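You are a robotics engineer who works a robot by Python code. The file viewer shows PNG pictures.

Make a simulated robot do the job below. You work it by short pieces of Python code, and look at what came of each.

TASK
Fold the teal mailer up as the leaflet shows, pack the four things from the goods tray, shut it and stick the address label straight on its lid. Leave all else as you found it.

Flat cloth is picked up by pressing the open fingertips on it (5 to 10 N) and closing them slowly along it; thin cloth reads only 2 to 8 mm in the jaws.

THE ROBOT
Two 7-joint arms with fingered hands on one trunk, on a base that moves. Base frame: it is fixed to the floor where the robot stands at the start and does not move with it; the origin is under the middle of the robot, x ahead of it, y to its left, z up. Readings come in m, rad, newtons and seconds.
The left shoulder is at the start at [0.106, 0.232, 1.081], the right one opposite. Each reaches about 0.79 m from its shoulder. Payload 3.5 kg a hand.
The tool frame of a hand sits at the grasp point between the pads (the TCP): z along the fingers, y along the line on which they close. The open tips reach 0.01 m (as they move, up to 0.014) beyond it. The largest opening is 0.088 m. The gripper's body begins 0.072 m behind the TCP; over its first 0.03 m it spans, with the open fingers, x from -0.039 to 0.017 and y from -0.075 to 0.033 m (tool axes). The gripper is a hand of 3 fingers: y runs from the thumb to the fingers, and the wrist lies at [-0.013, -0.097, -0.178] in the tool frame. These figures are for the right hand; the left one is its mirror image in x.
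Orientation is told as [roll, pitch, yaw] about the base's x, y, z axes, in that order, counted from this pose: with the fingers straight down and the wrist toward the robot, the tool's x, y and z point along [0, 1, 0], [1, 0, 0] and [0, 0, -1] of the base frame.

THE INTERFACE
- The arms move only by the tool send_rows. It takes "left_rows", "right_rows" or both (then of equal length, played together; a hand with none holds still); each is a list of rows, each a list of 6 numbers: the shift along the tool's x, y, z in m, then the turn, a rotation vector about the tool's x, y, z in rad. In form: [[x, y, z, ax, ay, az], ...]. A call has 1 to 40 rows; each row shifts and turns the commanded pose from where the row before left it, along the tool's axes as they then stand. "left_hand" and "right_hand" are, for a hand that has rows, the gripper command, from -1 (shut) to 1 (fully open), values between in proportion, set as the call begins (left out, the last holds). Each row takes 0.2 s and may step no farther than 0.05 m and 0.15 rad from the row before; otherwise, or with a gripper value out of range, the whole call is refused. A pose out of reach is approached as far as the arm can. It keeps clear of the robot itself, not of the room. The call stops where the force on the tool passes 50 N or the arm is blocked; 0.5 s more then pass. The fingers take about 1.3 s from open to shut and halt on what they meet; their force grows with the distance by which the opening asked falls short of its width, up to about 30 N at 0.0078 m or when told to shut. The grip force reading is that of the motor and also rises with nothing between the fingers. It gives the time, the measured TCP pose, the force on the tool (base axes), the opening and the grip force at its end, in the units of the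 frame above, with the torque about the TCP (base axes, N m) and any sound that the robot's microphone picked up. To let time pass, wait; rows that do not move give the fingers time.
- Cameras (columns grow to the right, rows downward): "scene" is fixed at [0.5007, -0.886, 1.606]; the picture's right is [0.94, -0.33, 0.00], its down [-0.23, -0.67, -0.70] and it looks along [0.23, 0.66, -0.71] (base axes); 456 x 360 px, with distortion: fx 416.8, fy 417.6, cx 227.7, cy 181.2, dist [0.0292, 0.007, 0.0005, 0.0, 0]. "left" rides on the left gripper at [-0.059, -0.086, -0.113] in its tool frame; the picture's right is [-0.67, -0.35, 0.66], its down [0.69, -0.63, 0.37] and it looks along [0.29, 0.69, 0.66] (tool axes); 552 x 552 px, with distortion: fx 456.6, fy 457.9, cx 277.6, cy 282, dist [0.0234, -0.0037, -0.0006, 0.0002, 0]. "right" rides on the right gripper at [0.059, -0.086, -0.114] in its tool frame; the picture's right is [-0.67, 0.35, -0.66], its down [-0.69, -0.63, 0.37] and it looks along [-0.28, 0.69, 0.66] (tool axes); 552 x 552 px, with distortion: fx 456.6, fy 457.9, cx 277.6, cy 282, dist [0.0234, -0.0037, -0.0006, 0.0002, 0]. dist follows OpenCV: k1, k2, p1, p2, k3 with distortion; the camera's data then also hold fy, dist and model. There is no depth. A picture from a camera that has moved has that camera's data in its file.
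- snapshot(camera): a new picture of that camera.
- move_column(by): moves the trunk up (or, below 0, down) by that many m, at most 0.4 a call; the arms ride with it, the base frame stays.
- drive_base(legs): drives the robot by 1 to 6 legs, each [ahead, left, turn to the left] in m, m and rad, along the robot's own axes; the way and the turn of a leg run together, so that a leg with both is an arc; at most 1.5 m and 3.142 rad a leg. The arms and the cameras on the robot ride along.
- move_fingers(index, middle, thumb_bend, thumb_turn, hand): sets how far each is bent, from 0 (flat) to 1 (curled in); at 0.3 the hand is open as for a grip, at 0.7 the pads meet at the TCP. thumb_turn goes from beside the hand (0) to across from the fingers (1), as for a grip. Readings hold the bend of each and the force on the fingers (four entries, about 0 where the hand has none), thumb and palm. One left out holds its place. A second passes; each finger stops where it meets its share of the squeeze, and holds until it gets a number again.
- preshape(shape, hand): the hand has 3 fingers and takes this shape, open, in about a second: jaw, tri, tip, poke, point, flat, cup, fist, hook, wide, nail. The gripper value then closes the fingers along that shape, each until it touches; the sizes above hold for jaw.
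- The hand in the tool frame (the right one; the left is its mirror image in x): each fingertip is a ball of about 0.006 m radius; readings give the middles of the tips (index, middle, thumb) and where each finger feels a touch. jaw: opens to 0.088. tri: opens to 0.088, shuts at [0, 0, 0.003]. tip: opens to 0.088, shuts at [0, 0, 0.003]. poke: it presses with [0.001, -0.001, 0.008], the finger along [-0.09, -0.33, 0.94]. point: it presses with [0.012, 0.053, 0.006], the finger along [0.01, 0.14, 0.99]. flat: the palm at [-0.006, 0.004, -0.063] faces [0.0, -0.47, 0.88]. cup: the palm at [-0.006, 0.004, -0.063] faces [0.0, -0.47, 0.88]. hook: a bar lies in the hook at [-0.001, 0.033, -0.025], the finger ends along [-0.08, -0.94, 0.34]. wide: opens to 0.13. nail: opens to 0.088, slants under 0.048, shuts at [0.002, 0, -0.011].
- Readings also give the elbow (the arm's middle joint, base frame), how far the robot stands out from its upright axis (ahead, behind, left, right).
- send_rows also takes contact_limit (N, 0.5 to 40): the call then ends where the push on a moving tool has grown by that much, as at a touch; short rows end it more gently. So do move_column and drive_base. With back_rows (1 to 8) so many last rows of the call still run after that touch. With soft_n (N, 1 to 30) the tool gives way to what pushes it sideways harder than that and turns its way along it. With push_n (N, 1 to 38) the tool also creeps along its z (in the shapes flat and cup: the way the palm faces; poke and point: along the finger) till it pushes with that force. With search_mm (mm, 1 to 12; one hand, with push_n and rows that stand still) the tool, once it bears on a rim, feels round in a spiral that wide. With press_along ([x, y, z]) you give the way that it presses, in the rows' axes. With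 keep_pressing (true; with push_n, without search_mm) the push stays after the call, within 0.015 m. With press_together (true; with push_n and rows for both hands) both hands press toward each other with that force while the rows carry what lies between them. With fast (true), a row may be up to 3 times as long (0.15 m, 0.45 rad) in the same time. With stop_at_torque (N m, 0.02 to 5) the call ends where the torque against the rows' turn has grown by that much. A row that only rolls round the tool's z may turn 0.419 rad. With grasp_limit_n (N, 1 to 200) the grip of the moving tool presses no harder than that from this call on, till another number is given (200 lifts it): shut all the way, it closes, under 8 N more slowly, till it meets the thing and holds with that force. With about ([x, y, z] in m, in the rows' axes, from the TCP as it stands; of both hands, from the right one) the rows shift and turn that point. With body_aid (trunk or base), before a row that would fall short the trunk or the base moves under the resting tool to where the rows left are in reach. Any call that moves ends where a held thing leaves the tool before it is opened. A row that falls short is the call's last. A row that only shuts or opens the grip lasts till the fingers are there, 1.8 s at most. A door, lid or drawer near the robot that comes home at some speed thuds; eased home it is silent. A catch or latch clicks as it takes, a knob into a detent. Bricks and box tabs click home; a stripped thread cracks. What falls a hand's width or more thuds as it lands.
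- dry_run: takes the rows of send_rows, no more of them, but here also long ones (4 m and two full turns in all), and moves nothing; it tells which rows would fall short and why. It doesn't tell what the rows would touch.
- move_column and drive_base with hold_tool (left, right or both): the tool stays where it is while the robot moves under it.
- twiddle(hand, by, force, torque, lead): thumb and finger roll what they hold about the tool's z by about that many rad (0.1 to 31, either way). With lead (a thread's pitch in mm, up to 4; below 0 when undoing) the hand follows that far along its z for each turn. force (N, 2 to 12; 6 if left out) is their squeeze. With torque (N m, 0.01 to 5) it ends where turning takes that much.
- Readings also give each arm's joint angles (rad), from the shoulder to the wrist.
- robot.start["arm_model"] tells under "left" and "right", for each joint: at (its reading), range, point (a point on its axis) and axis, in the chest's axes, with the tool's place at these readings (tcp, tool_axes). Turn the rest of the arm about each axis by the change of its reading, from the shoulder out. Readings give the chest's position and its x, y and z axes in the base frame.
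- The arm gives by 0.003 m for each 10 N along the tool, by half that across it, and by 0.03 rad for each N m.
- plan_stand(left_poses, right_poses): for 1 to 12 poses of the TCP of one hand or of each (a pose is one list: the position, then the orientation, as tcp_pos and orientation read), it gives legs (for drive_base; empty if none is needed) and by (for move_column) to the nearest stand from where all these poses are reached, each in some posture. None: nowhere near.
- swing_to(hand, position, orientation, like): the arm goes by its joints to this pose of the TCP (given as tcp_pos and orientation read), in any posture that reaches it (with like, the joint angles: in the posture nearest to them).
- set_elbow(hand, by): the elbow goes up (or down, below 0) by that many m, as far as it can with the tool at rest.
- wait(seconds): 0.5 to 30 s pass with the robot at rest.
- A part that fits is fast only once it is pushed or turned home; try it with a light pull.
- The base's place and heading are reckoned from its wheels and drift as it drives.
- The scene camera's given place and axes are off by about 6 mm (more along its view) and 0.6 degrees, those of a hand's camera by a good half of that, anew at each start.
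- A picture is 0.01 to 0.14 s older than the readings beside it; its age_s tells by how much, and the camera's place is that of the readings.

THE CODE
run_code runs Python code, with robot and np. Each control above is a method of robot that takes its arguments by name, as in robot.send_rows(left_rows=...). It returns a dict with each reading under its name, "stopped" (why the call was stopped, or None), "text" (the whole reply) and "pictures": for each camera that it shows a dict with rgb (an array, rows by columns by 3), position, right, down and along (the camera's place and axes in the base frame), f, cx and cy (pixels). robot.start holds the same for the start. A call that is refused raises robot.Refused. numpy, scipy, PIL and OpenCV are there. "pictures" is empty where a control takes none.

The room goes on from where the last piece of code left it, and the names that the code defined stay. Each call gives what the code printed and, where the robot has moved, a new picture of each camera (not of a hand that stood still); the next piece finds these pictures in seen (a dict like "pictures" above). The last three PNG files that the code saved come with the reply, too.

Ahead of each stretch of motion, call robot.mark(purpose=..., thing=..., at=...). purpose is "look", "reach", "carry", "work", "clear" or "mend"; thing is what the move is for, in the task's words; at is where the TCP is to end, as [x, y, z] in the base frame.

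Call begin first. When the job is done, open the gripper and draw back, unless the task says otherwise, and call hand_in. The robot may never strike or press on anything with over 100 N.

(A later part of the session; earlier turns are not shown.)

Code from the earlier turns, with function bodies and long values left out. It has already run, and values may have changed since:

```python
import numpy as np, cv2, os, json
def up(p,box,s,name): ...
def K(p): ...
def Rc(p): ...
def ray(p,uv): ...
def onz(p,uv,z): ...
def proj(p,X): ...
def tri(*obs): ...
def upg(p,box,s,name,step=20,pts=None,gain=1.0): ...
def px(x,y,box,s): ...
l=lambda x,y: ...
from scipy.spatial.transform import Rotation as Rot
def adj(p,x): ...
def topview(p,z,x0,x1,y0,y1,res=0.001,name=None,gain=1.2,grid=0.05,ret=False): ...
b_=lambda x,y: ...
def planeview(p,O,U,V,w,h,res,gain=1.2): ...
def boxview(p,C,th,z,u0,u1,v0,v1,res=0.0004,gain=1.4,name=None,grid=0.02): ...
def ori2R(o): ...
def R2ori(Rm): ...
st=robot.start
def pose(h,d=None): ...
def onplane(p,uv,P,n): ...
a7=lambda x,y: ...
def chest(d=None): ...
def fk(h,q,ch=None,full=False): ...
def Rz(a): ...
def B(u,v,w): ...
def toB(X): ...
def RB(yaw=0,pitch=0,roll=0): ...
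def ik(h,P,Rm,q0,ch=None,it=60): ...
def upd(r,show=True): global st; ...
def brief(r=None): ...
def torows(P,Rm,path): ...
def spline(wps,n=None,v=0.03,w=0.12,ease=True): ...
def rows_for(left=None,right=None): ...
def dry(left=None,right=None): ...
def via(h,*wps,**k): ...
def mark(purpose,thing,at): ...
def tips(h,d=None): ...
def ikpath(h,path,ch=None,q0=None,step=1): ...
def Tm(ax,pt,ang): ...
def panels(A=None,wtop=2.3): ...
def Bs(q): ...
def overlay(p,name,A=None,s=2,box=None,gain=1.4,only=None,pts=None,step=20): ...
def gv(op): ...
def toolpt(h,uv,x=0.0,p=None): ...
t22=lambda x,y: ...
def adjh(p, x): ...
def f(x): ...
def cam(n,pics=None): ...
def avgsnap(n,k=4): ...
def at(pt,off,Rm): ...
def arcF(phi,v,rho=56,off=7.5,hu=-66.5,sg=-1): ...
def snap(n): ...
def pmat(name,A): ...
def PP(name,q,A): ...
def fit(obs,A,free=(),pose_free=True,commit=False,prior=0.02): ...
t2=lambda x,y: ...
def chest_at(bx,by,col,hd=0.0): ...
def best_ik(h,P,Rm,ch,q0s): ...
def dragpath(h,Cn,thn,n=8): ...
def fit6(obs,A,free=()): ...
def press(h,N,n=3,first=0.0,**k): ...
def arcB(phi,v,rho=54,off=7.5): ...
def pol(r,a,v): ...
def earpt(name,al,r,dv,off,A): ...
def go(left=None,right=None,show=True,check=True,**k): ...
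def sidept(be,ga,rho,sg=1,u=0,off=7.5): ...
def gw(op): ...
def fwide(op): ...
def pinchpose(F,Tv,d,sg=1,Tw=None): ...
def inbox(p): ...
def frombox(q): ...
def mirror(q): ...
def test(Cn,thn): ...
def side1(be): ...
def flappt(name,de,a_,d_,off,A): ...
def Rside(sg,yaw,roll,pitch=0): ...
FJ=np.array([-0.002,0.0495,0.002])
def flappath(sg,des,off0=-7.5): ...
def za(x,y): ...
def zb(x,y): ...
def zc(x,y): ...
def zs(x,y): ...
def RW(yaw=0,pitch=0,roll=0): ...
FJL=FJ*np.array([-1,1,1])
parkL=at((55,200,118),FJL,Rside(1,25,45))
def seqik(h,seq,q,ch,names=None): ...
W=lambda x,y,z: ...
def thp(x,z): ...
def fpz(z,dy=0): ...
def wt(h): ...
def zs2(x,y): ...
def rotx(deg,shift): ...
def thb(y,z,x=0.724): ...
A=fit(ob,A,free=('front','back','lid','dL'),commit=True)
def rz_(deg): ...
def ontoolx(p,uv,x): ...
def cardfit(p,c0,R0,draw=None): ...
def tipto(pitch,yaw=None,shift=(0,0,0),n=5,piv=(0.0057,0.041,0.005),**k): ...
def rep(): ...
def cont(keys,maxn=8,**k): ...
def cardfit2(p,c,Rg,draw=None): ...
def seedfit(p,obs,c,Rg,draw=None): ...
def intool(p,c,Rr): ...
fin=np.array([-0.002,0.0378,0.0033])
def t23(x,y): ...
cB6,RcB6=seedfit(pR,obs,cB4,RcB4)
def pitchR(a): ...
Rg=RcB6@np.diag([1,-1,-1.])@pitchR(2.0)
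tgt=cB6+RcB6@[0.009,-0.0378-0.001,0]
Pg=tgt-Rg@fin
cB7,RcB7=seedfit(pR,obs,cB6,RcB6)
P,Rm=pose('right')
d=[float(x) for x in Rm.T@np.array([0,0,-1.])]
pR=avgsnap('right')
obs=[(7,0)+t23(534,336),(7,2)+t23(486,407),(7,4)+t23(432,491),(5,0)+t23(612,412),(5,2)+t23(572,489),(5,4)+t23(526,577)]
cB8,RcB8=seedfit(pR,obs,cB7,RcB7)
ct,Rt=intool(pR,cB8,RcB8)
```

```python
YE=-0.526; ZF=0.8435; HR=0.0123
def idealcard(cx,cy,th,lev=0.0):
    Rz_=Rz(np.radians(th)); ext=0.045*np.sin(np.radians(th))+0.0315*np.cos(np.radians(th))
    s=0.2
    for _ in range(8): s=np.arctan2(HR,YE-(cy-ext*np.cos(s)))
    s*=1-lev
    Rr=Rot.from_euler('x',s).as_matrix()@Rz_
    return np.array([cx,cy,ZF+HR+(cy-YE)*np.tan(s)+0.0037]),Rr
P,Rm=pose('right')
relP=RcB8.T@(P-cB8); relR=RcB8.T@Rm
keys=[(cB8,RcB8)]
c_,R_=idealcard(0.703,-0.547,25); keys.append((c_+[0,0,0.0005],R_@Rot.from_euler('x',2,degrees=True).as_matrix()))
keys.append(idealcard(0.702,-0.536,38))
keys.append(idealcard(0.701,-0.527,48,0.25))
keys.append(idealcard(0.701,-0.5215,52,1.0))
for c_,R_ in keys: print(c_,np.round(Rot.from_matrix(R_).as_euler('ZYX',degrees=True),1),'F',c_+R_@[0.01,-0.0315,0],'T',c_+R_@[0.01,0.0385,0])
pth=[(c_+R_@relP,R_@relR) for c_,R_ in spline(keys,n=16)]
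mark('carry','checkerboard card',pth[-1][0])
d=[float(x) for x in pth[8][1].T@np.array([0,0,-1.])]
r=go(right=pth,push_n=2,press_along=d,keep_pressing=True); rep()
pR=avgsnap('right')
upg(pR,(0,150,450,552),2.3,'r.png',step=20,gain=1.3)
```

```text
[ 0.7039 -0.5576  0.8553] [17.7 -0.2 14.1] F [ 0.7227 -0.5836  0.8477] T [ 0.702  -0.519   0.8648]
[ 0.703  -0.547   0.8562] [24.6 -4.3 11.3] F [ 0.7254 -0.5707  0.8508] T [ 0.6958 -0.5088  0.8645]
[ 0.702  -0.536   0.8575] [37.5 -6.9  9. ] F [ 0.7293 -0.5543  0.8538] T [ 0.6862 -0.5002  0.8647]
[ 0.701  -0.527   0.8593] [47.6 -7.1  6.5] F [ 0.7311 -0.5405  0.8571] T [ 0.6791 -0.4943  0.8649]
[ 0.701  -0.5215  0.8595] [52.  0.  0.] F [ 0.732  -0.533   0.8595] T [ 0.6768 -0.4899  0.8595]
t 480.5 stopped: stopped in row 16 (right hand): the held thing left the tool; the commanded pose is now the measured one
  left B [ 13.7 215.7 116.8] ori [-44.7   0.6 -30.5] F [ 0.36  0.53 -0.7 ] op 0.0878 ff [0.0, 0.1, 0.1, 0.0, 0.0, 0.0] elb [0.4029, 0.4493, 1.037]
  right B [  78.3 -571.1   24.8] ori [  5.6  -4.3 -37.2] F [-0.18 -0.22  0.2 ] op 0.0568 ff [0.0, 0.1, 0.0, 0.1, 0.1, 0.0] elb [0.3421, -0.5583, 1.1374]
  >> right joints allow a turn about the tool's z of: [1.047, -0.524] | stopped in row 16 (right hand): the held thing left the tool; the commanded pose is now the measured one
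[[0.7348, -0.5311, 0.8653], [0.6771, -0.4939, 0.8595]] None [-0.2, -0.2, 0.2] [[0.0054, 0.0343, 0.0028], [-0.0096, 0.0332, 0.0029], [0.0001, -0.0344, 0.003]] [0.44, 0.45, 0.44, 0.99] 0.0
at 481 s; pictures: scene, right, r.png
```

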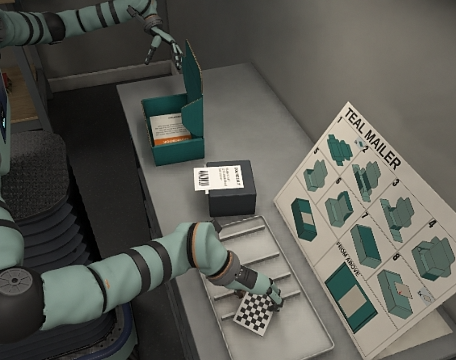

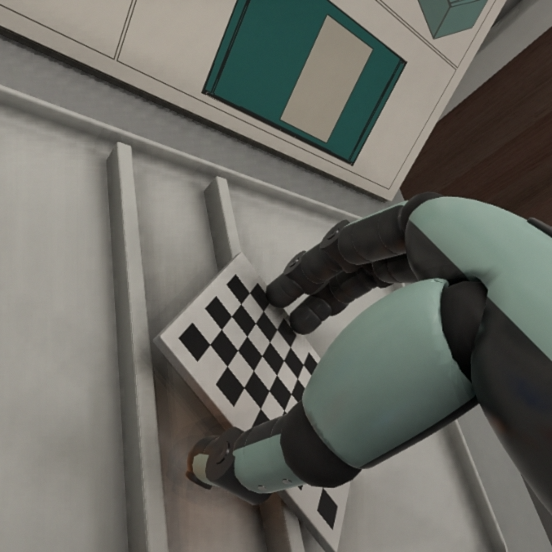

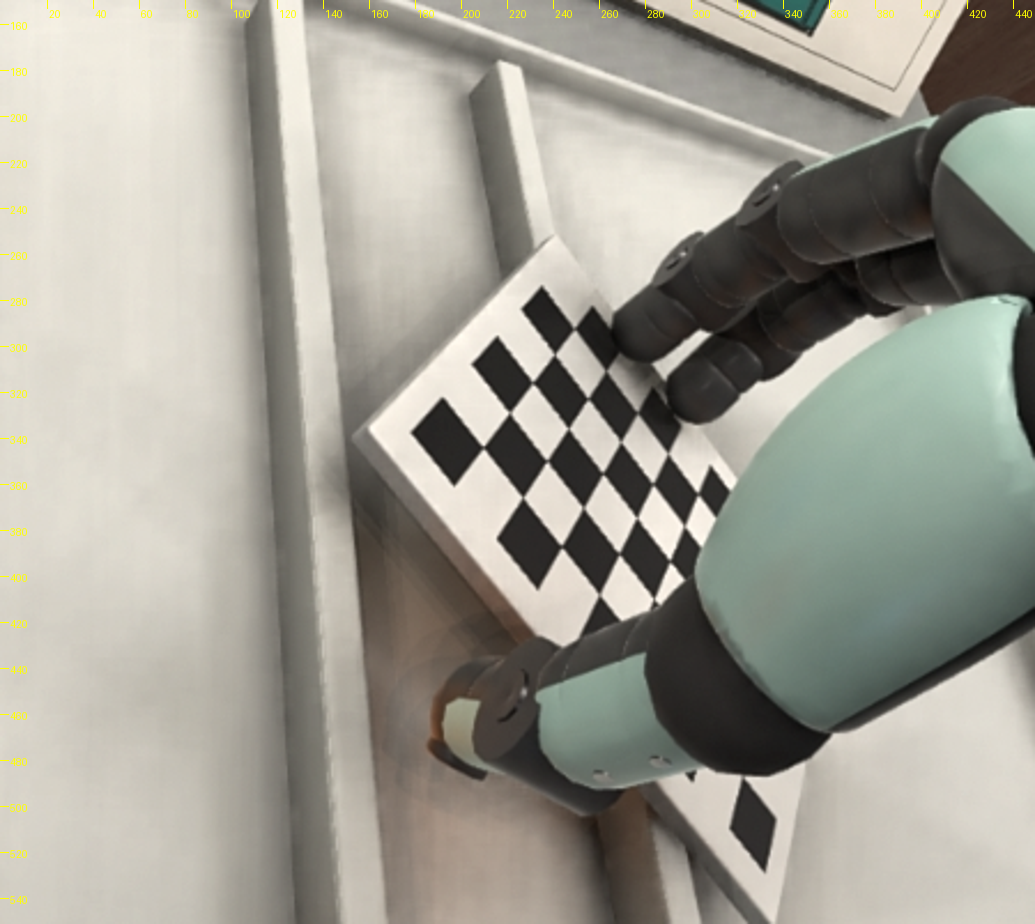

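```python
obs=[(7,0)+t23(575,329),(7,2)+t23(533,383),(7,4)+t23(483,448),(5,0)+t23(637,414),(5,2)+t23(603,474),(5,4)+t23(563,547)]
c_,R_=idealcard(0.703,-0.53,47)
cB9,RcB9=seedfit(pR,obs,c_,R_)
ct,Rt=intool(pR,cB9,RcB9)
print('tips in card',(np.array(st['right_fingertips'])-ct)@Rt)
topview(pR,0.8556,0.61,0.81,-0.64,-0.44,0.00022,'t.png',grid=0.02,gain=1.2)
for a in (-0.01,-0.005,0,0.005,0.01,0.015,0.02): print(a,cB9+RcB9@[a,-0.0315,0],cB9+RcB9@[a,0.0315,0])
```

```text
n 24 rms 0.10 centre [ 0.7016 -0.5292  0.8588] zyx [44.2 -8.5  9.3]
corners BL BR FR FL [[0.7109, -0.476, 0.8706], [0.756, -0.5203, 0.8603], [0.6922, -0.5823, 0.847], [0.6471, -0.5381, 0.8573]]
tips in card [[ 0.0243 -0.0238  0.0083]
 [ 0.0093 -0.025   0.0091]
 [ 0.0082  0.0416 -0.006 ]]
-0.01 [ 0.7167 -0.5578  0.8523] [ 0.6723 -0.5143  0.8624]
-0.005 [ 0.7202 -0.5544  0.853 ] [ 0.6758 -0.5108  0.8631]
0 [ 0.7238 -0.5509  0.8538] [ 0.6793 -0.5074  0.8639]
0.005 [ 0.7273 -0.5475  0.8545] [ 0.6829 -0.5039  0.8646]
0.01 [ 0.7308 -0.544   0.8552] [ 0.6864 -0.5005  0.8653]
0.015 [ 0.7344 -0.5406  0.856 ] [ 0.69   -0.4971  0.8661]
0.02 [ 0.7379 -0.5371  0.8567] [ 0.6935 -0.4936  0.8668]
at 481 s; pictures: t.png
```

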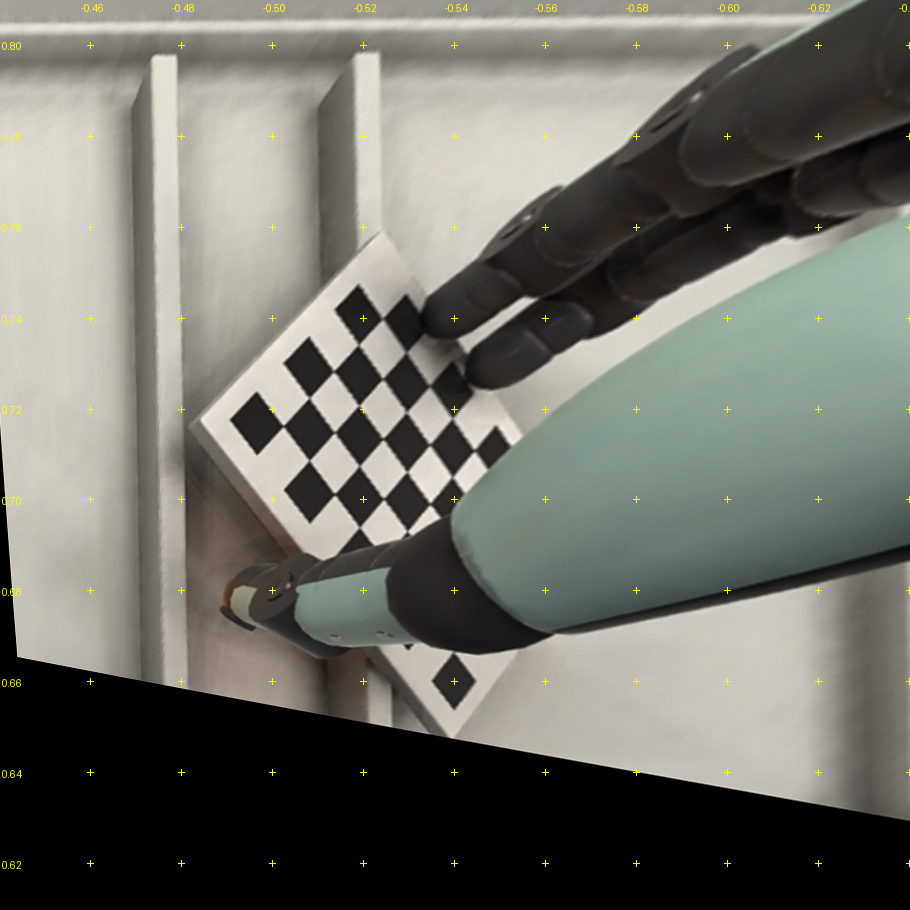

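```python
cyaw=44.5
ex=np.array([np.cos(np.radians(cyaw)),np.sin(np.radians(cyaw)),0]); ey=np.array([ex[1],-ex[0],0])
fo=np.array([-0.002,0.0445,0.0033])
Rp=RW(cyaw-90,-11,0)
edge=cB9+RcB9@[0.0,-0.0315,-0.001]
f0=edge+ey*0.011; f0[2]=0.8525
f1=edge+ey*(0.0058-0.011); f1[2]=0.8525
P,Rm=pose('right')
wps=[(f0+[0,0,0.011]-ey*0.001-RW(-41,-4,2)@fo,RW(-41,-4,2)),(f0-Rp@fo,Rp)]
print(wt('right'),f0,f1,[w[0]+w[1]@[0,-0.0455,0.003] for w in wps],f1-Rp@fo+Rp@[0,-0.0455,0.003])
mark('reach','checkerboard card',wps[-1][0])
r=go(right=via('right',*wps,n=7),right_hand=gv(0.077),contact_limit=4,show=False); rep()
if not r['stopped']:
    mark('work','checkerboard card',f1-Rp@fo)
    r=go(right=via('right',(f1-Rp@fo,Rp),n=6),contact_limit=4); rep()
pR=avgsnap('right')
upg(pR,(0,150,450,552),2.3,'r.png',step=20,gain=1.3)
```

```text
[[ 0.7348 -0.5311  0.8653]
 [ 0.725  -0.5424  0.8637]
 [ 0.6771 -0.4939  0.8595]] [ 0.7315 -0.5586  0.8525] [ 0.7201 -0.547   0.8525] [array([ 0.6643, -0.4975,  0.8701]), array([ 0.671 , -0.4942,  0.87  ])] [ 0.6596 -0.4826  0.87  ]
[[0.7361, -0.5537, 0.8525], [0.6714, -0.4936, 0.8708]] None [0.0, -0.1, 0.1] [[0.0047, 0.0447, 0.0031], [-0.0094, 0.0438, 0.0028], [0.0002, -0.0454, 0.0025]] [0.35, 0.35, 0.33, 0.98] 0.0
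t 483.9 stopped: None
  left B [ 13.7 215.7 116.7] ori [-44.7   0.6 -30.5] F [-0.11 -1.01  0.7 ] op 0.0878 ff [0.1, 0.1, 0.0, 0.0, 0.1, 0.0] elb [0.4029, 0.4493, 1.037]
  right B [  65.3 -573.5   25.4] ori [ -0.1  10.6 -45.7] F [-0.14  0.49  0.5 ] op 0.0777 ff [0.1, 0.3, 0.0, 0.0, 0.0, 0.1] elb [0.3664, -0.5492, 1.1391]
  >> right joints allow a turn about the tool's z of: [1.222, -2.094]
[[0.7244, -0.5439, 0.8543], [0.6595, -0.4837, 0.8715]] [None, [-0.0099, 0.039, 0.0041], None] [-0.1, 0.5, 0.5] [[0.0047, 0.0447, 0.0031], [-0.0094, 0.0438, 0.0028], [0.0002, -0.0454, 0.0025]] [0.35, 0.35, 0.33, 0.98] 0.0
at 484 s; pictures: scene, right, r.png
```

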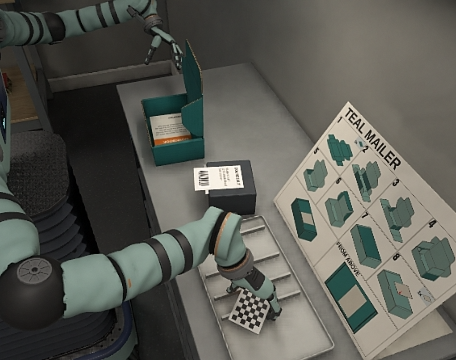

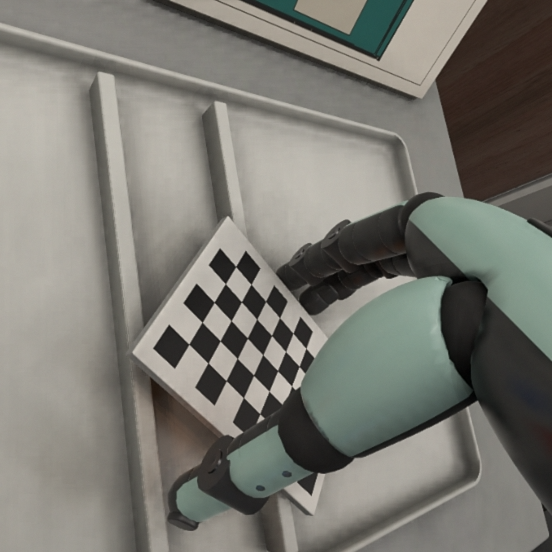

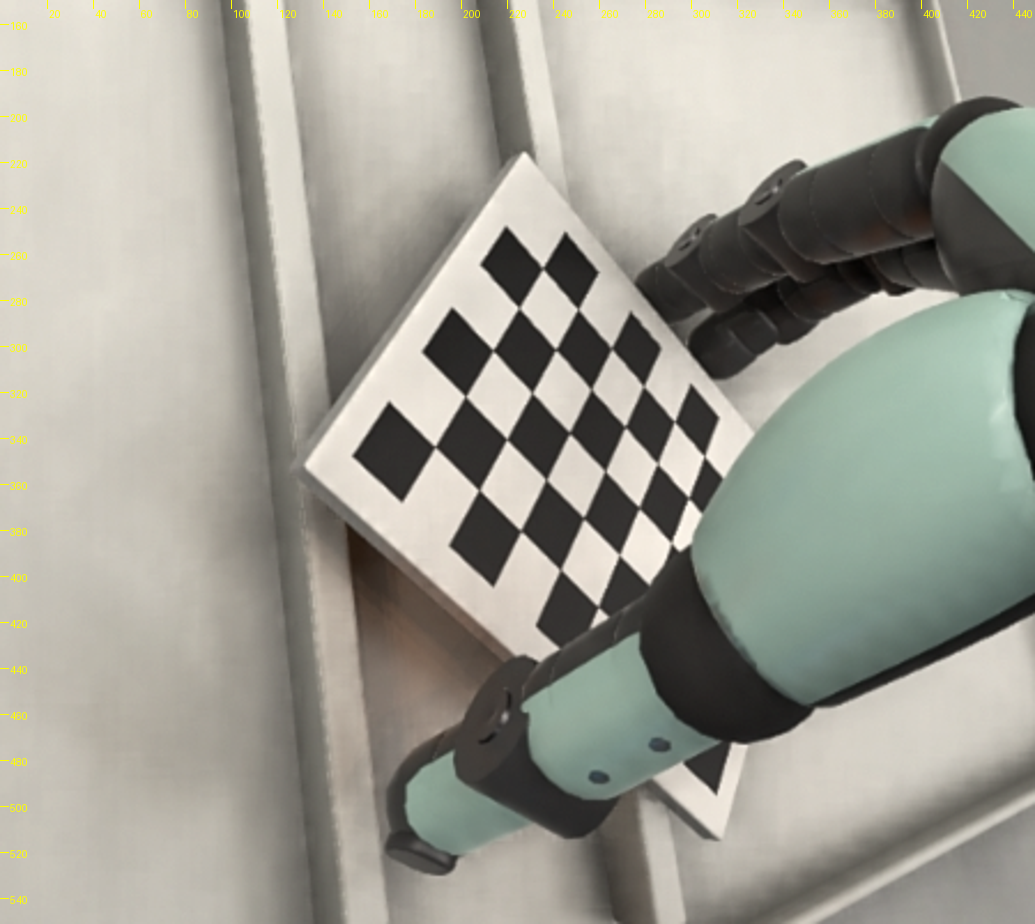

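```python
obs=[(7,0)+t23(543,269),(7,2)+t23(494,351),(7,4)+t23(436,447),(5,0)+t23(613,350),(5,2)+t23(570,434),(5,4)+t23(521,531)]
cC,RcC=seedfit(pR,obs,cB9-ey*0.01,RcB9)
print('tips in card',(wt('right')-cC)@RcC)
topview(pR,0.8556,0.61,0.81,-0.64,-0.44,0.00022,'t.png',grid=0.02,gain=1.2)
```

```text
n 27 rms 0.12 centre [ 0.6934 -0.5235  0.8602] zyx [45.6 -9.1  9.5]
corners BL BR FR FL [[0.7014, -0.4702, 0.8725], [0.7477, -0.5132, 0.8621], [0.6855, -0.5767, 0.8478], [0.6392, -0.5337, 0.8583]]
tips in card [[ 0.0061 -0.0371 -0.0008]
 [-0.0078 -0.0355  0.0017]
 [ 0.0064  0.0531  0.0017]]
at 484 s; pictures: t.png
```

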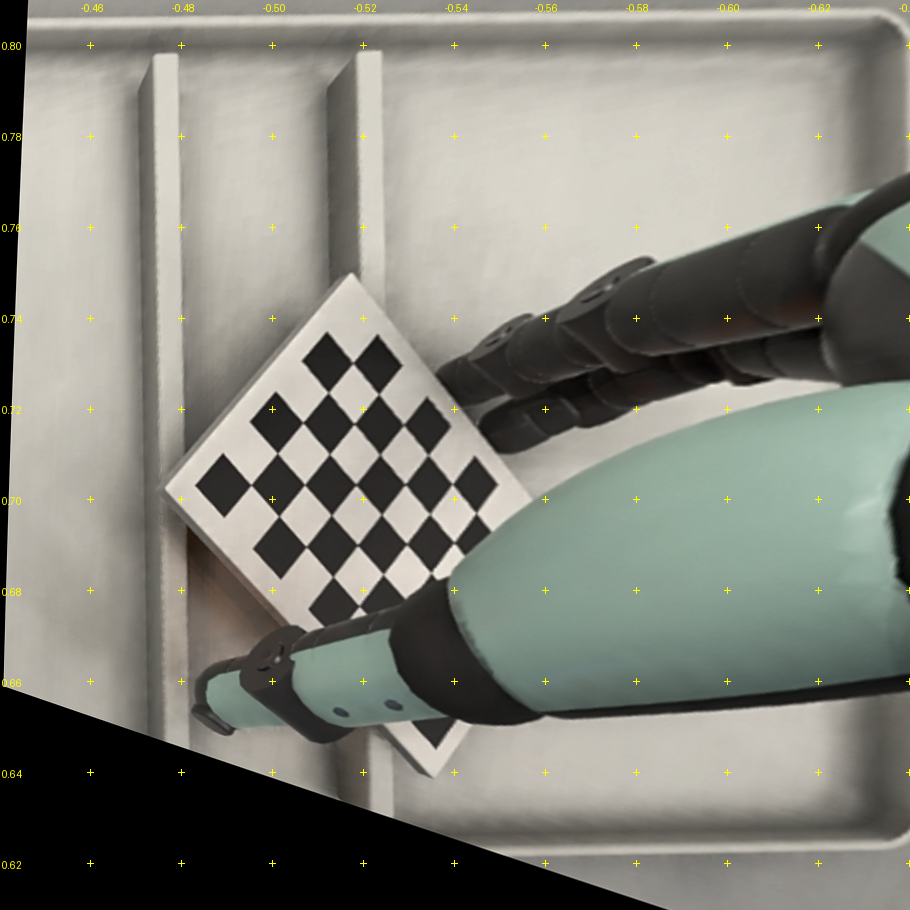

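```python
P,Rm=pose('right')
pth=spline([(P,Rm),(P-ey*0.0045,Rm)],n=3)+[(P-ey*0.0045,Rm)]+spline([(P-ey*0.0045,Rm),(P+ey*0.001+[0,0,0.001],Rm)],n=2)
mark('work','checkerboard card',P-ey*0.0045)
r=go(right=pth); rep()
pR=avgsnap('right')
upg(pR,(0,150,450,552),2.3,'r.png',step=20,gain=1.3)
```

```text
t 485.3 stopped: None
  left B [ 13.9 215.7 116.6] ori [-44.7   0.6 -30.5] F [-0.36  0.67 -0.3 ] op 0.0878 ff [0.1, 0.0, 0.0, 0.0, 0.0, 0.1] elb [0.4029, 0.4493, 1.037]
  right B [  65.6 -572.7   26.1] ori [ -0.2  10.7 -45.7] F [0.38 0.23 0.2 ] op 0.0777 ff [0.1, 0.1, 0.0, 0.1, 0.0, 0.1] elb [0.369, -0.548, 1.1356]
  >> right joints allow a turn about the tool's z of: [1.222, -2.094]
[[0.7248, -0.5431, 0.8549], [0.6599, -0.4829, 0.8723]] None [0.4, 0.2, 0.2] [[0.0047, 0.0447, 0.0031], [-0.0094, 0.0438, 0.0028], [0.0002, -0.0454, 0.0025]] [0.35, 0.35, 0.33, 0.98] 0.0
at 485 s; pictures: scene, r.png
```

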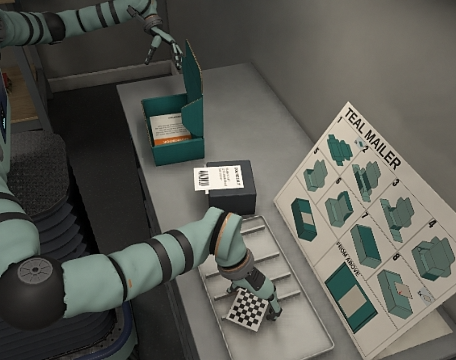

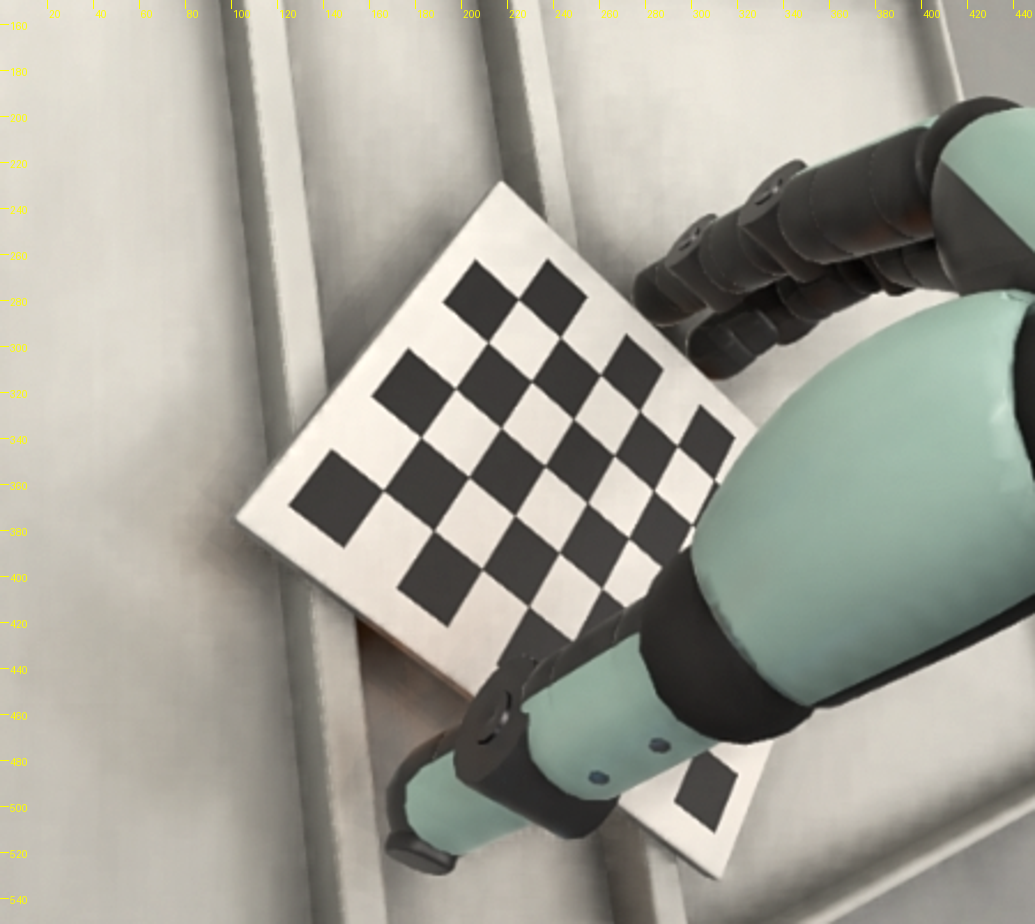

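```python
obs=[(7,0)+t23(519,299),(7,2)+t23(456,389),(7,4)+t23(384,491),(5,0)+t23(601,375),(5,2)+t23(546,466),(5,4)+t23(482,570)]
cC,RcC=seedfit(pR,obs,cC,Rz(np.radians(45)))
print('tips in card',(wt('right')-cC)@RcC)
topview(pR,0.8556,0.61,0.81,-0.64,-0.44,0.00022,'t.png',grid=0.02,gain=1.2)
```

```text
n 25 rms 0.11 centre [ 0.6888 -0.5209  0.8595] zyx [46.5 -0.1  0.5]
corners BL BR FR FL [[0.6965, -0.4663, 0.8598], [0.743, -0.5103, 0.8593], [0.681, -0.5756, 0.8592], [0.6346, -0.5316, 0.8597]]
tips in card [[ 0.0087 -0.0414 -0.0042]
 [-0.0053 -0.04   -0.0037]
 [ 0.0077  0.0473  0.0124]]
at 485 s; pictures: t.png
```

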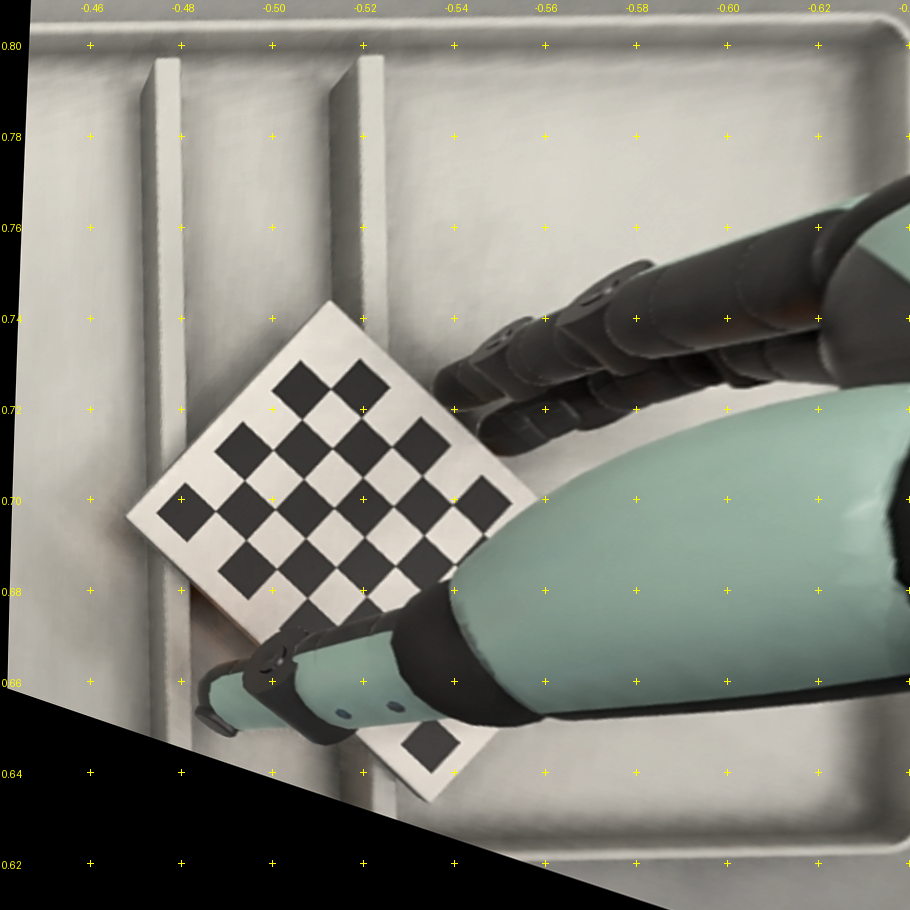

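```python
cyaw=46.5
ex=np.array([np.cos(np.radians(cyaw)),np.sin(np.radians(cyaw)),0]); ey=np.array([ex[1],-ex[0],0])
Rg=RW(cyaw-90,0,0); Pg=np.r_[cC[:2],0.8560]-ex*0.0005-ey*0.0005
Ri=RW(cyaw-90,-8,0); Pi=Pg+[0,0,0.0065]
mark('reach','checkerboard card',Pg)
r=go(right=via('right',(Pi,Ri),(Pg,Rg),n=7),right_hand=gv(0.072),contact_limit=3,show=False); rep()
pR=avgsnap('right')
upg(pR,(0,150,450,552),2.3,'r.png',step=20,gain=1.3)
print('tips in card',(wt('right')-cC)@RcC, r['stopped'])
```

```text
[[0.723, -0.5474, 0.8523], [0.6581, -0.4931, 0.8545]] None [-0.2, -0.5, 0.2] [[0.0051, 0.0413, 0.0039], [-0.0088, 0.0418, 0.0021], [0.0002, -0.0431, 0.002]] [0.37, 0.37, 0.38, 0.98] 0.1
tips in card [[ 0.0043 -0.0431 -0.0069]
 [-0.0096 -0.0436 -0.0051]
 [-0.0009  0.0413 -0.0054]] None
at 487 s; pictures: scene, right, r.png
```

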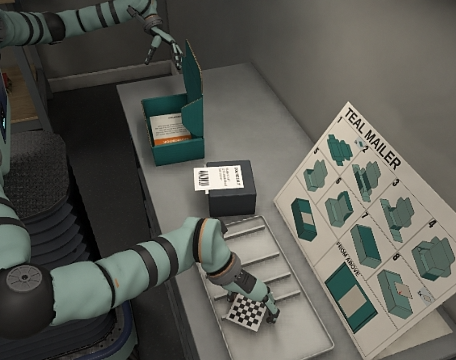

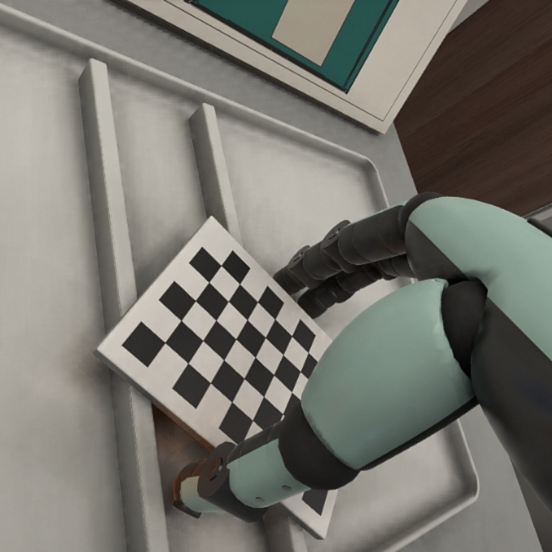

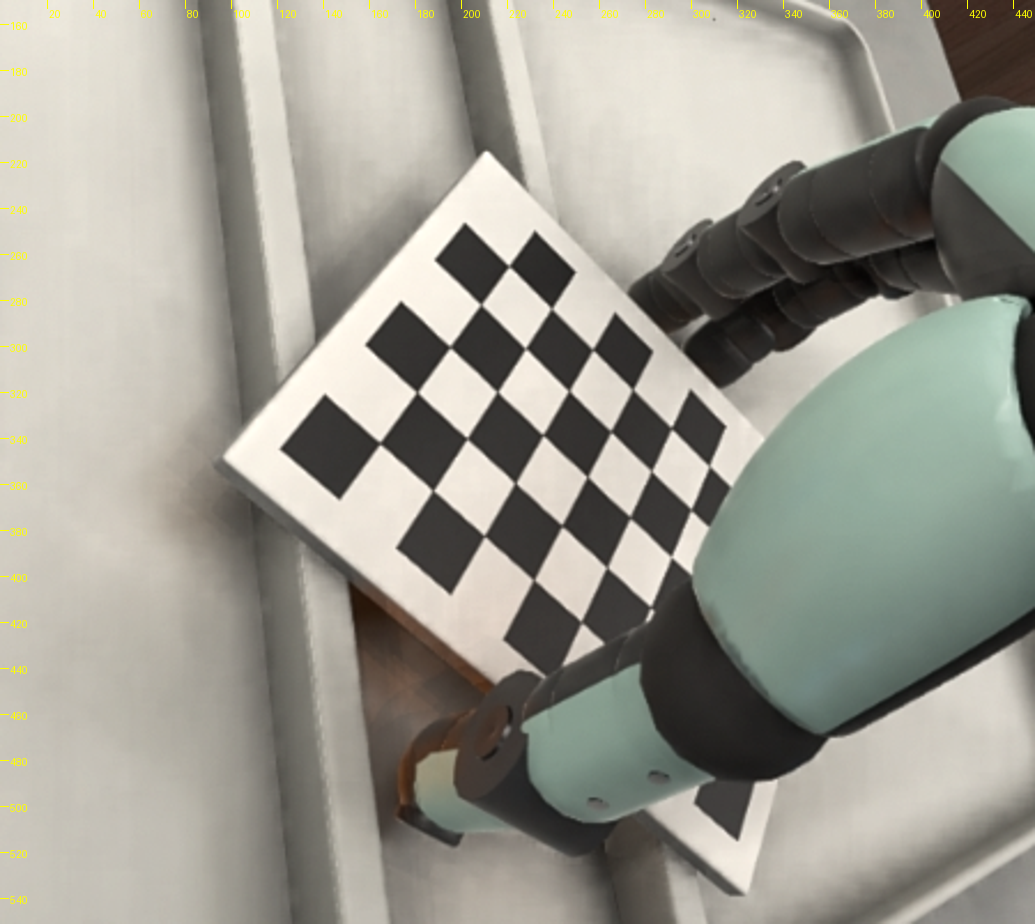

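```python
mark('work','checkerboard card',Pg)
r=upd(robot.send_rows(right_rows=[[0]*6]*4,right_hand=gv(0.052),grasp_limit_n=9),False); rep(); print(st['right_finger forces'],st['right_opening'])
pRa=avgsnap('right',2)
P,Rm=pose('right')
mark('carry','checkerboard card',B(-10,0,32))
r=go(right=via('right',(P+[-0.003,0.003,0.03],Rm),n=5)); rep()
pR=avgsnap('right')
upg(pR,(0,150,450,552),2.3,'r.png',step=20,gain=1.3)
upg(pRa,(0,150,450,552),2.3,'ra.png',step=20,gain=1.3)
```

```text
[[0.7186, -0.542, 0.8531], [0.6639, -0.4993, 0.8533]] [[0.0063, 0.0322, -0.0019], [-0.0085, 0.0329, -0.0029], [-0.0001, -0.0312, -0.0008]] [0.3, 0.9, -0.7] [[0.0059, 0.0343, 0.003], [-0.0091, 0.0337, 0.0041], [-0.0005, -0.0348, 0.003]] [0.44, 0.45, 0.45, 1.0] 9.3
[6.4, 1.9, 0.0, 0.0, 8.6, 0.0] 0.0559
t 490.0 stopped: None
  left B [ 13.8 215.7 116.7] ori [-44.7   0.6 -30.5] F [-0.97 -0.38 -0.2 ] op 0.0878 ff [0.0, 0.0, 0.0, 0.0, 0.0, 0.0] elb [0.4029, 0.4493, 1.037]
  right B [  62.2 -577.1   46.4] ori [  0.2   0.2 -43.3] F [-0.41  0.07 -0.6 ] op 0.0561 ff [7.0, 1.1, 0.1, 0.0, 8.6, 0.1] elb [0.3463, -0.5561, 1.1518]
  >> right joints allow a turn about the tool's z of: [1.047, -0.698]
[[0.7165, -0.5401, 0.8838], [0.6629, -0.4962, 0.8843]] [[0.0065, 0.0329, -0.0028], [-0.0092, 0.0327, -0.0038], [-0.0006, -0.0304, 0.0003]] [-0.4, 0.1, -0.6] [[0.0049, 0.0354, 0.0027], [-0.0095, 0.0323, 0.0034], [0.0001, -0.0338, 0.0024]] [0.44, 0.46, 0.44, 0.99] 9.4
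at 490 s; pictures: scene, right, r.png, ra.png
```

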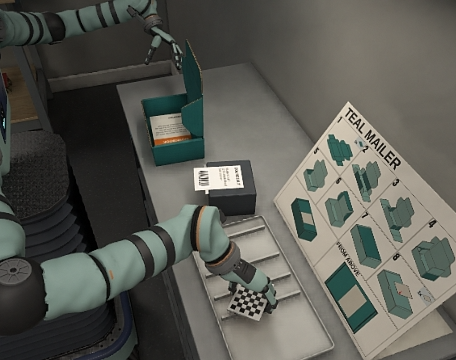

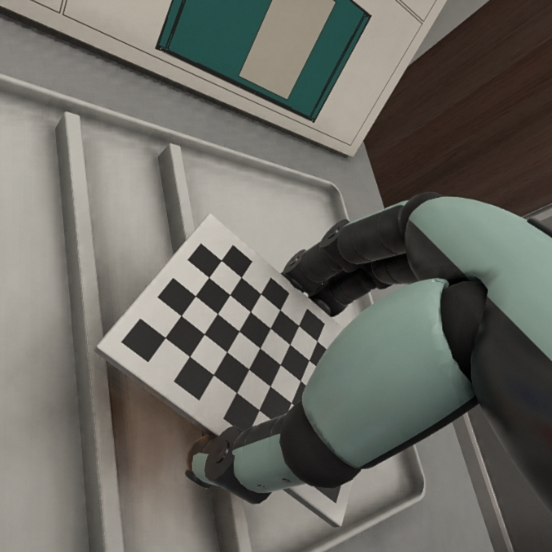

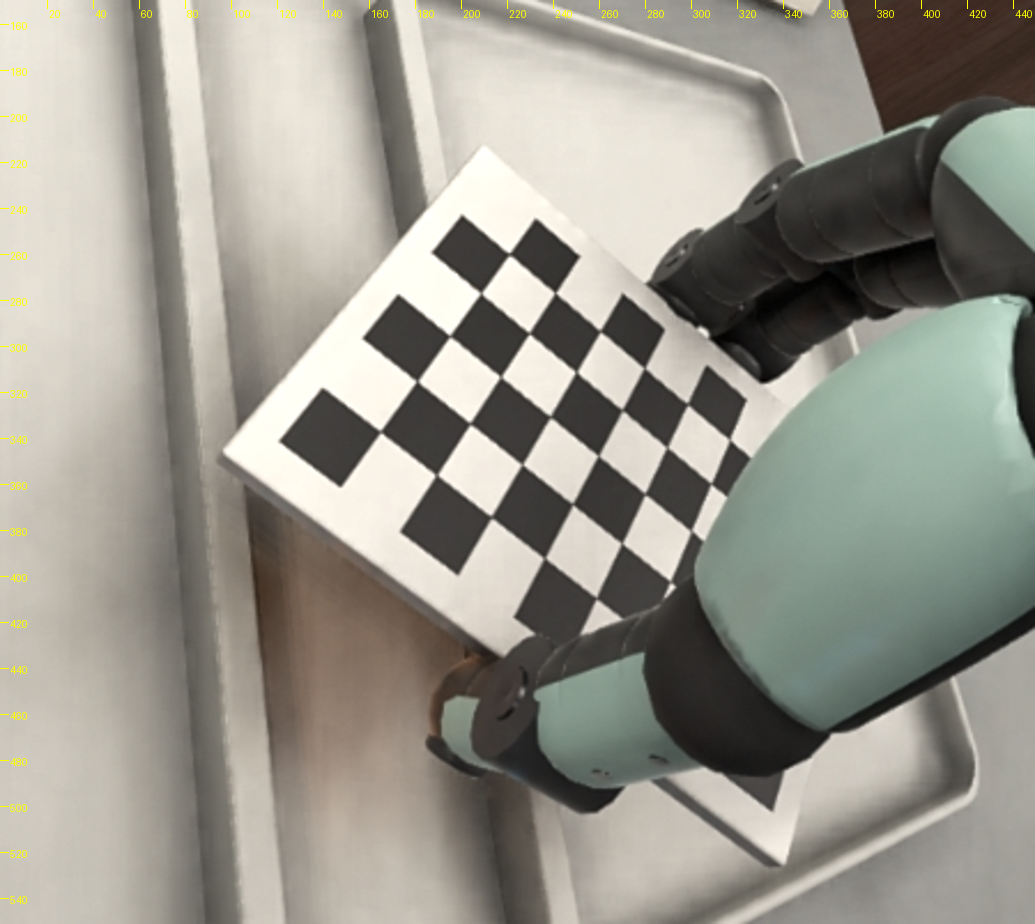

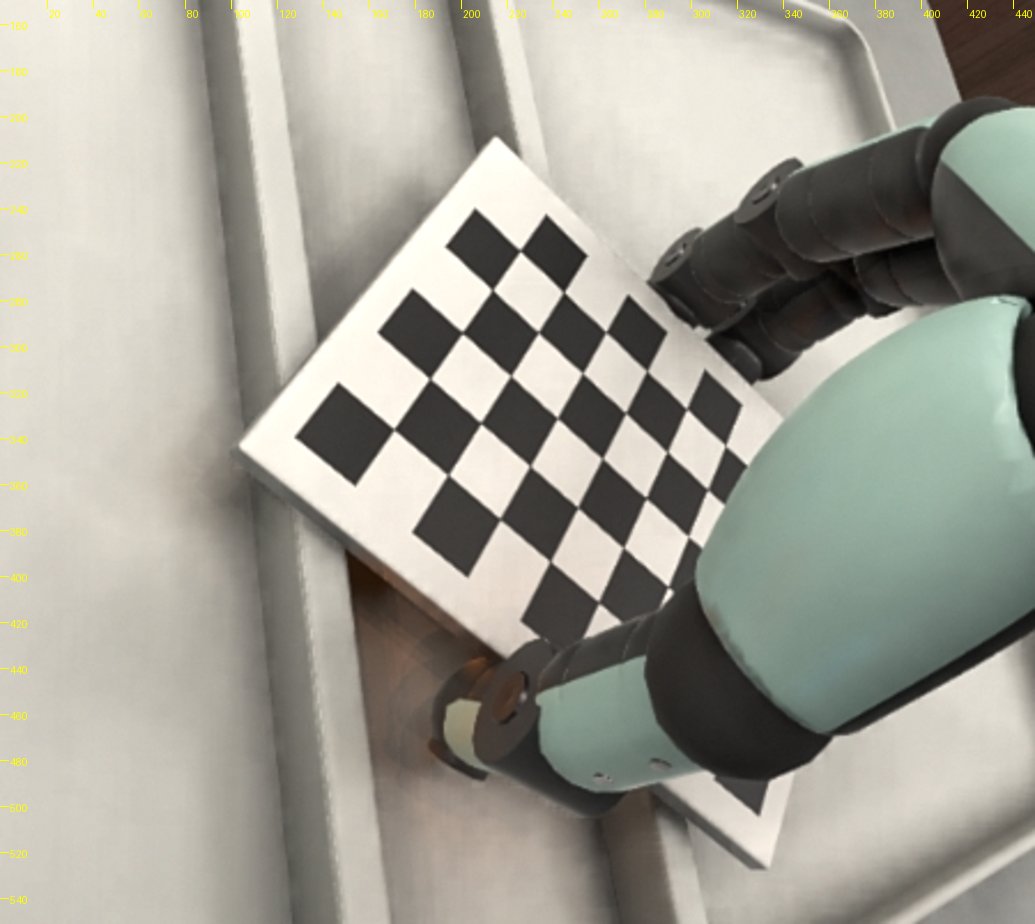

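```python
P,Rm=pose('right')
Rb=RB(0,0,0)
wps=[(np.array([0.665,-0.45,0.948]),RW(-35)),(np.array([0.625,-0.28,0.975]),RW(-20)),(np.array([0.606,-0.10,0.968]),RW(-7)),(np.array([0.607,-0.005,0.955]),Rb),(B(-24,0,103),Rb),(B(-12,0,72),Rb)]
pth=via('right',*wps,v=0.034); print(len(pth))
mark('carry','checkerboard card',B(-10,0,34))
r=go(right=pth); rep()
pR=avgsnap('right'); pL=avgsnap('left'); pS=avgsnap('scene')
```

```text
26
t 496.4 stopped: None
  left B [ 13.  217.8 113.7] ori [-44.7   0.6 -30.5] F [ 0.47  0.34 -0.3 ] op 0.0878 ff [0.0, 0.1, 0.0, 0.0, 0.0, 0.1] elb [0.4029, 0.4493, 1.037]
  right B [-9.9  1.7 69.7] ori [ 0.1  0.1 -5. ] F [-0.03 -0.81 -1.  ] op 0.0538 ff [6.7, 0.3, 0.0, 0.0, 7.2, 0.0] elb [0.5552, -0.2317, 1.0753]
  >> right joints allow a turn about the tool's z of: [0.524, -2.967]
[[0.6987, 0.066, 0.9067], [0.6301, 0.0659, 0.9076]] [[0.0057, 0.0328, -0.0056], None, [0.0001, -0.03, -0.0021]] [-0.1, -0.8, -1.0] [[0.0056, 0.0337, 0.0032], [-0.0097, 0.0311, 0.0026], [-0.0005, -0.0346, 0.0023]] [0.44, 0.47, 0.46, 0.99] 6.5
at 496 s; pictures: scene, right
```

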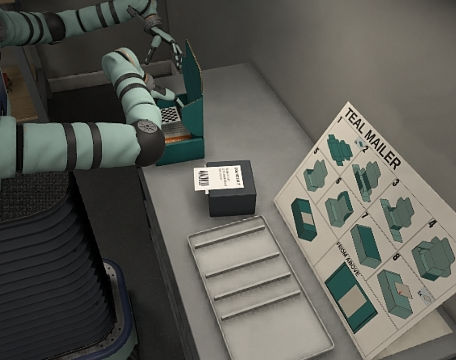

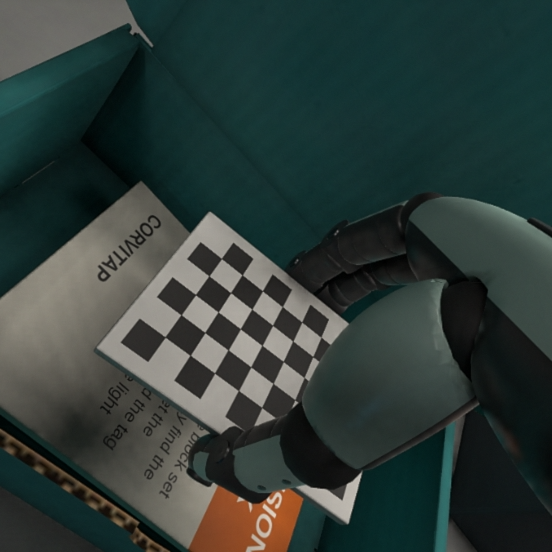

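```python
P,Rm=pose('right')
r=go(right=via('right',(B(-8,0,44),Rb),n=3),show=False)
r=go(right=via('right',(B(-8,0,32),Rb),n=4),contact_limit=2.5); print(tips('right'),st.get('right_touch'))
```

```text
t 498.8 stopped: stopped in row 4 (right hand): the force on the tool changed by as much as was asked; the commanded pose now lies on the row's line, as far along as the tool got
  left B [ 13.2 217.9 113.5] ori [-44.7   0.6 -30.5] F [-0.25  0.58 -0.1 ] op 0.0878 ff [0.0, 0.0, 0.0, 0.0, 0.1, 0.0] elb [0.4029, 0.4493, 1.037]
  right B [-10.7   2.1  34.9] ori [-0.1 -0.2 -4.8] F [ 0.13 -0.39 -0.2 ] op 0.0533 ff [6.2, 0.2, 0.0, 0.0, 7.0, 0.0] elb [0.5492, -0.2305, 1.0574]
  >> right joints allow a turn about the tool's z of: [0.524, -2.967] | stopped in row 4 (right hand): the force on the tool changed by as much as was asked; the commanded pose now lies on the row's line, as far along as the tool got
[[ 22.9528   7.7893  31.7899]
 [ 20.3786  -7.5141  32.4127]
 [-44.9372   1.6677  31.9982]] [[0.0062, 0.0342, -0.0053], None, [-0.0003, -0.0311, -0.0007]]
at 499 s; pictures: scene, right
```

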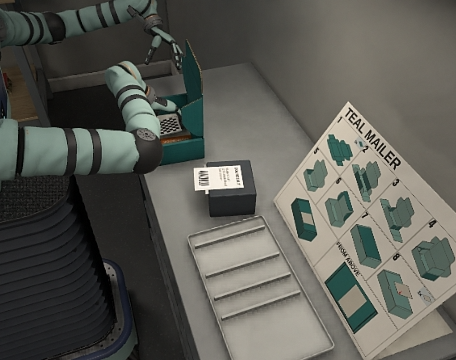

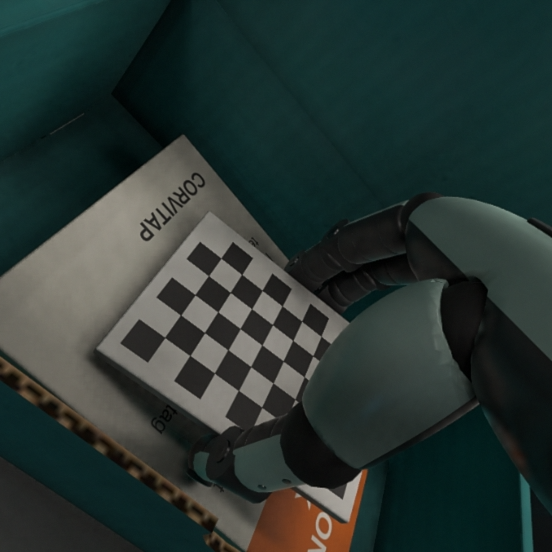

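```python
P,Rm=pose('right')
mark('clear','checkerboard card',P+[0,0,0.012])
pth=[(P+[0,0,0.0007],Rm)]*3+spline([(P+[0,0,0.0007],Rm),(P+[0.002,0,0.012],Rm)],n=2)
r=go(right=pth,right_hand=gv(0.074)); print(tips('right'),st.get('right_touch'))
pR=avgsnap('right'); pL=avgsnap('left'); pS=avgsnap('scene')
print(A,PP,FJ,FJL,parkL)
```

```text
t 501.1 stopped: None
  left B [ 13.  217.8 113.7] ori [-44.7   0.6 -30.5] F [ 0.33 -0.37  0.2 ] op 0.0878 ff [0.1, 0.0, 0.0, 0.1, 0.0, 0.1] elb [0.4029, 0.4493, 1.037]
  right B [-7.8  0.8 46.9] ori [-0.1 -0.2 -4.8] F [-0.61  0.15  0.4 ] op 0.0736 ff [0.1, 0.1, 0.1, 0.0, 0.0, 0.0] elb [0.5534, -0.231, 1.0625]
  >> right joints allow a turn about the tool's z of: [0.349, -2.967]
[[ 34.5802   5.7491  44.4598]
 [ 35.1086  -8.5513  43.7904]
 [-51.7076   0.5923  43.5246]] None
{'front': np.float64(85.9883029264136), 'eBL': 90, 'back': np.float64(85.55339024546996), 'lid': np.float64(5.529068990742549), 'sL': 90, 'eFL': 90, 'dL': np.float64(4.230574435208019), 'r1L': 90, 'r2L': 90, 'eFR': 90, 'eBR': 90, 'sR': np.float64(89.15830249046424), 'r1R': 90, 'r2R': 90, 'dR': np.float64(88.4820572695708)} <function PP at 0x7f314efd8900> [-0.002   0.0495  0.002 ] [0.002  0.0495 0.002 ] (array([0.7039, 0.2786, 0.961 ]), array([[ 0.3593,  0.8613, -0.3593],
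       [ 0.609 , -0.5081, -0.609 ],
       [-0.7071,  0.    , -0.7071]]))
at 501 s; pictures: scene, right
```

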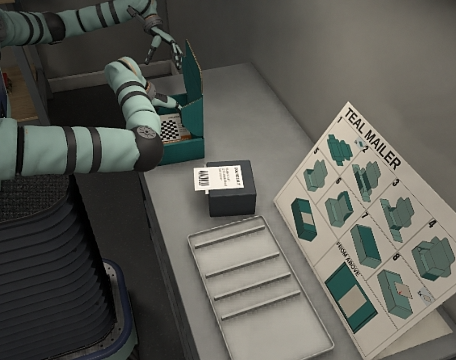

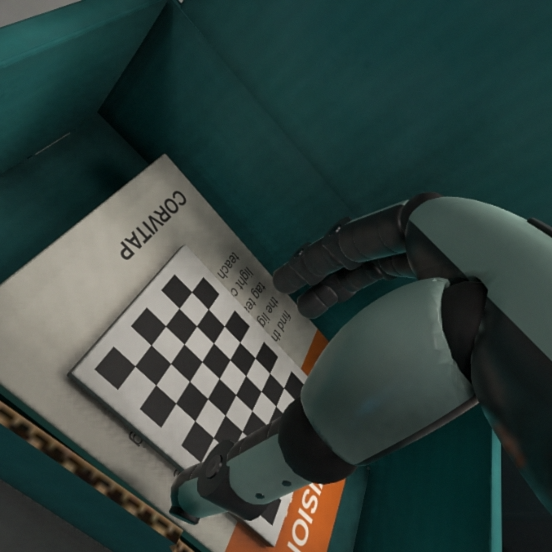

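```python
only=['front','back','lid','tuck','dL','dR','sL','sR','iL','iR','rL','rR','base']
overlay(pR,'r.png',A,s=2,gain=2.2,only=only,step=50)
overlay(pL,'l.png',A,s=2,gain=1.8,only=only,step=50)
overlay(pS,'s.png',A,s=6,box=(110,20,240,180),gain=1.6,only=only,step=10)
obs=[(7,0,193.5,290.5),(7,2,164.5,320),(7,4,134,358)]
```

```text
at 501 s; pictures: r.png, l.png, s.png
```

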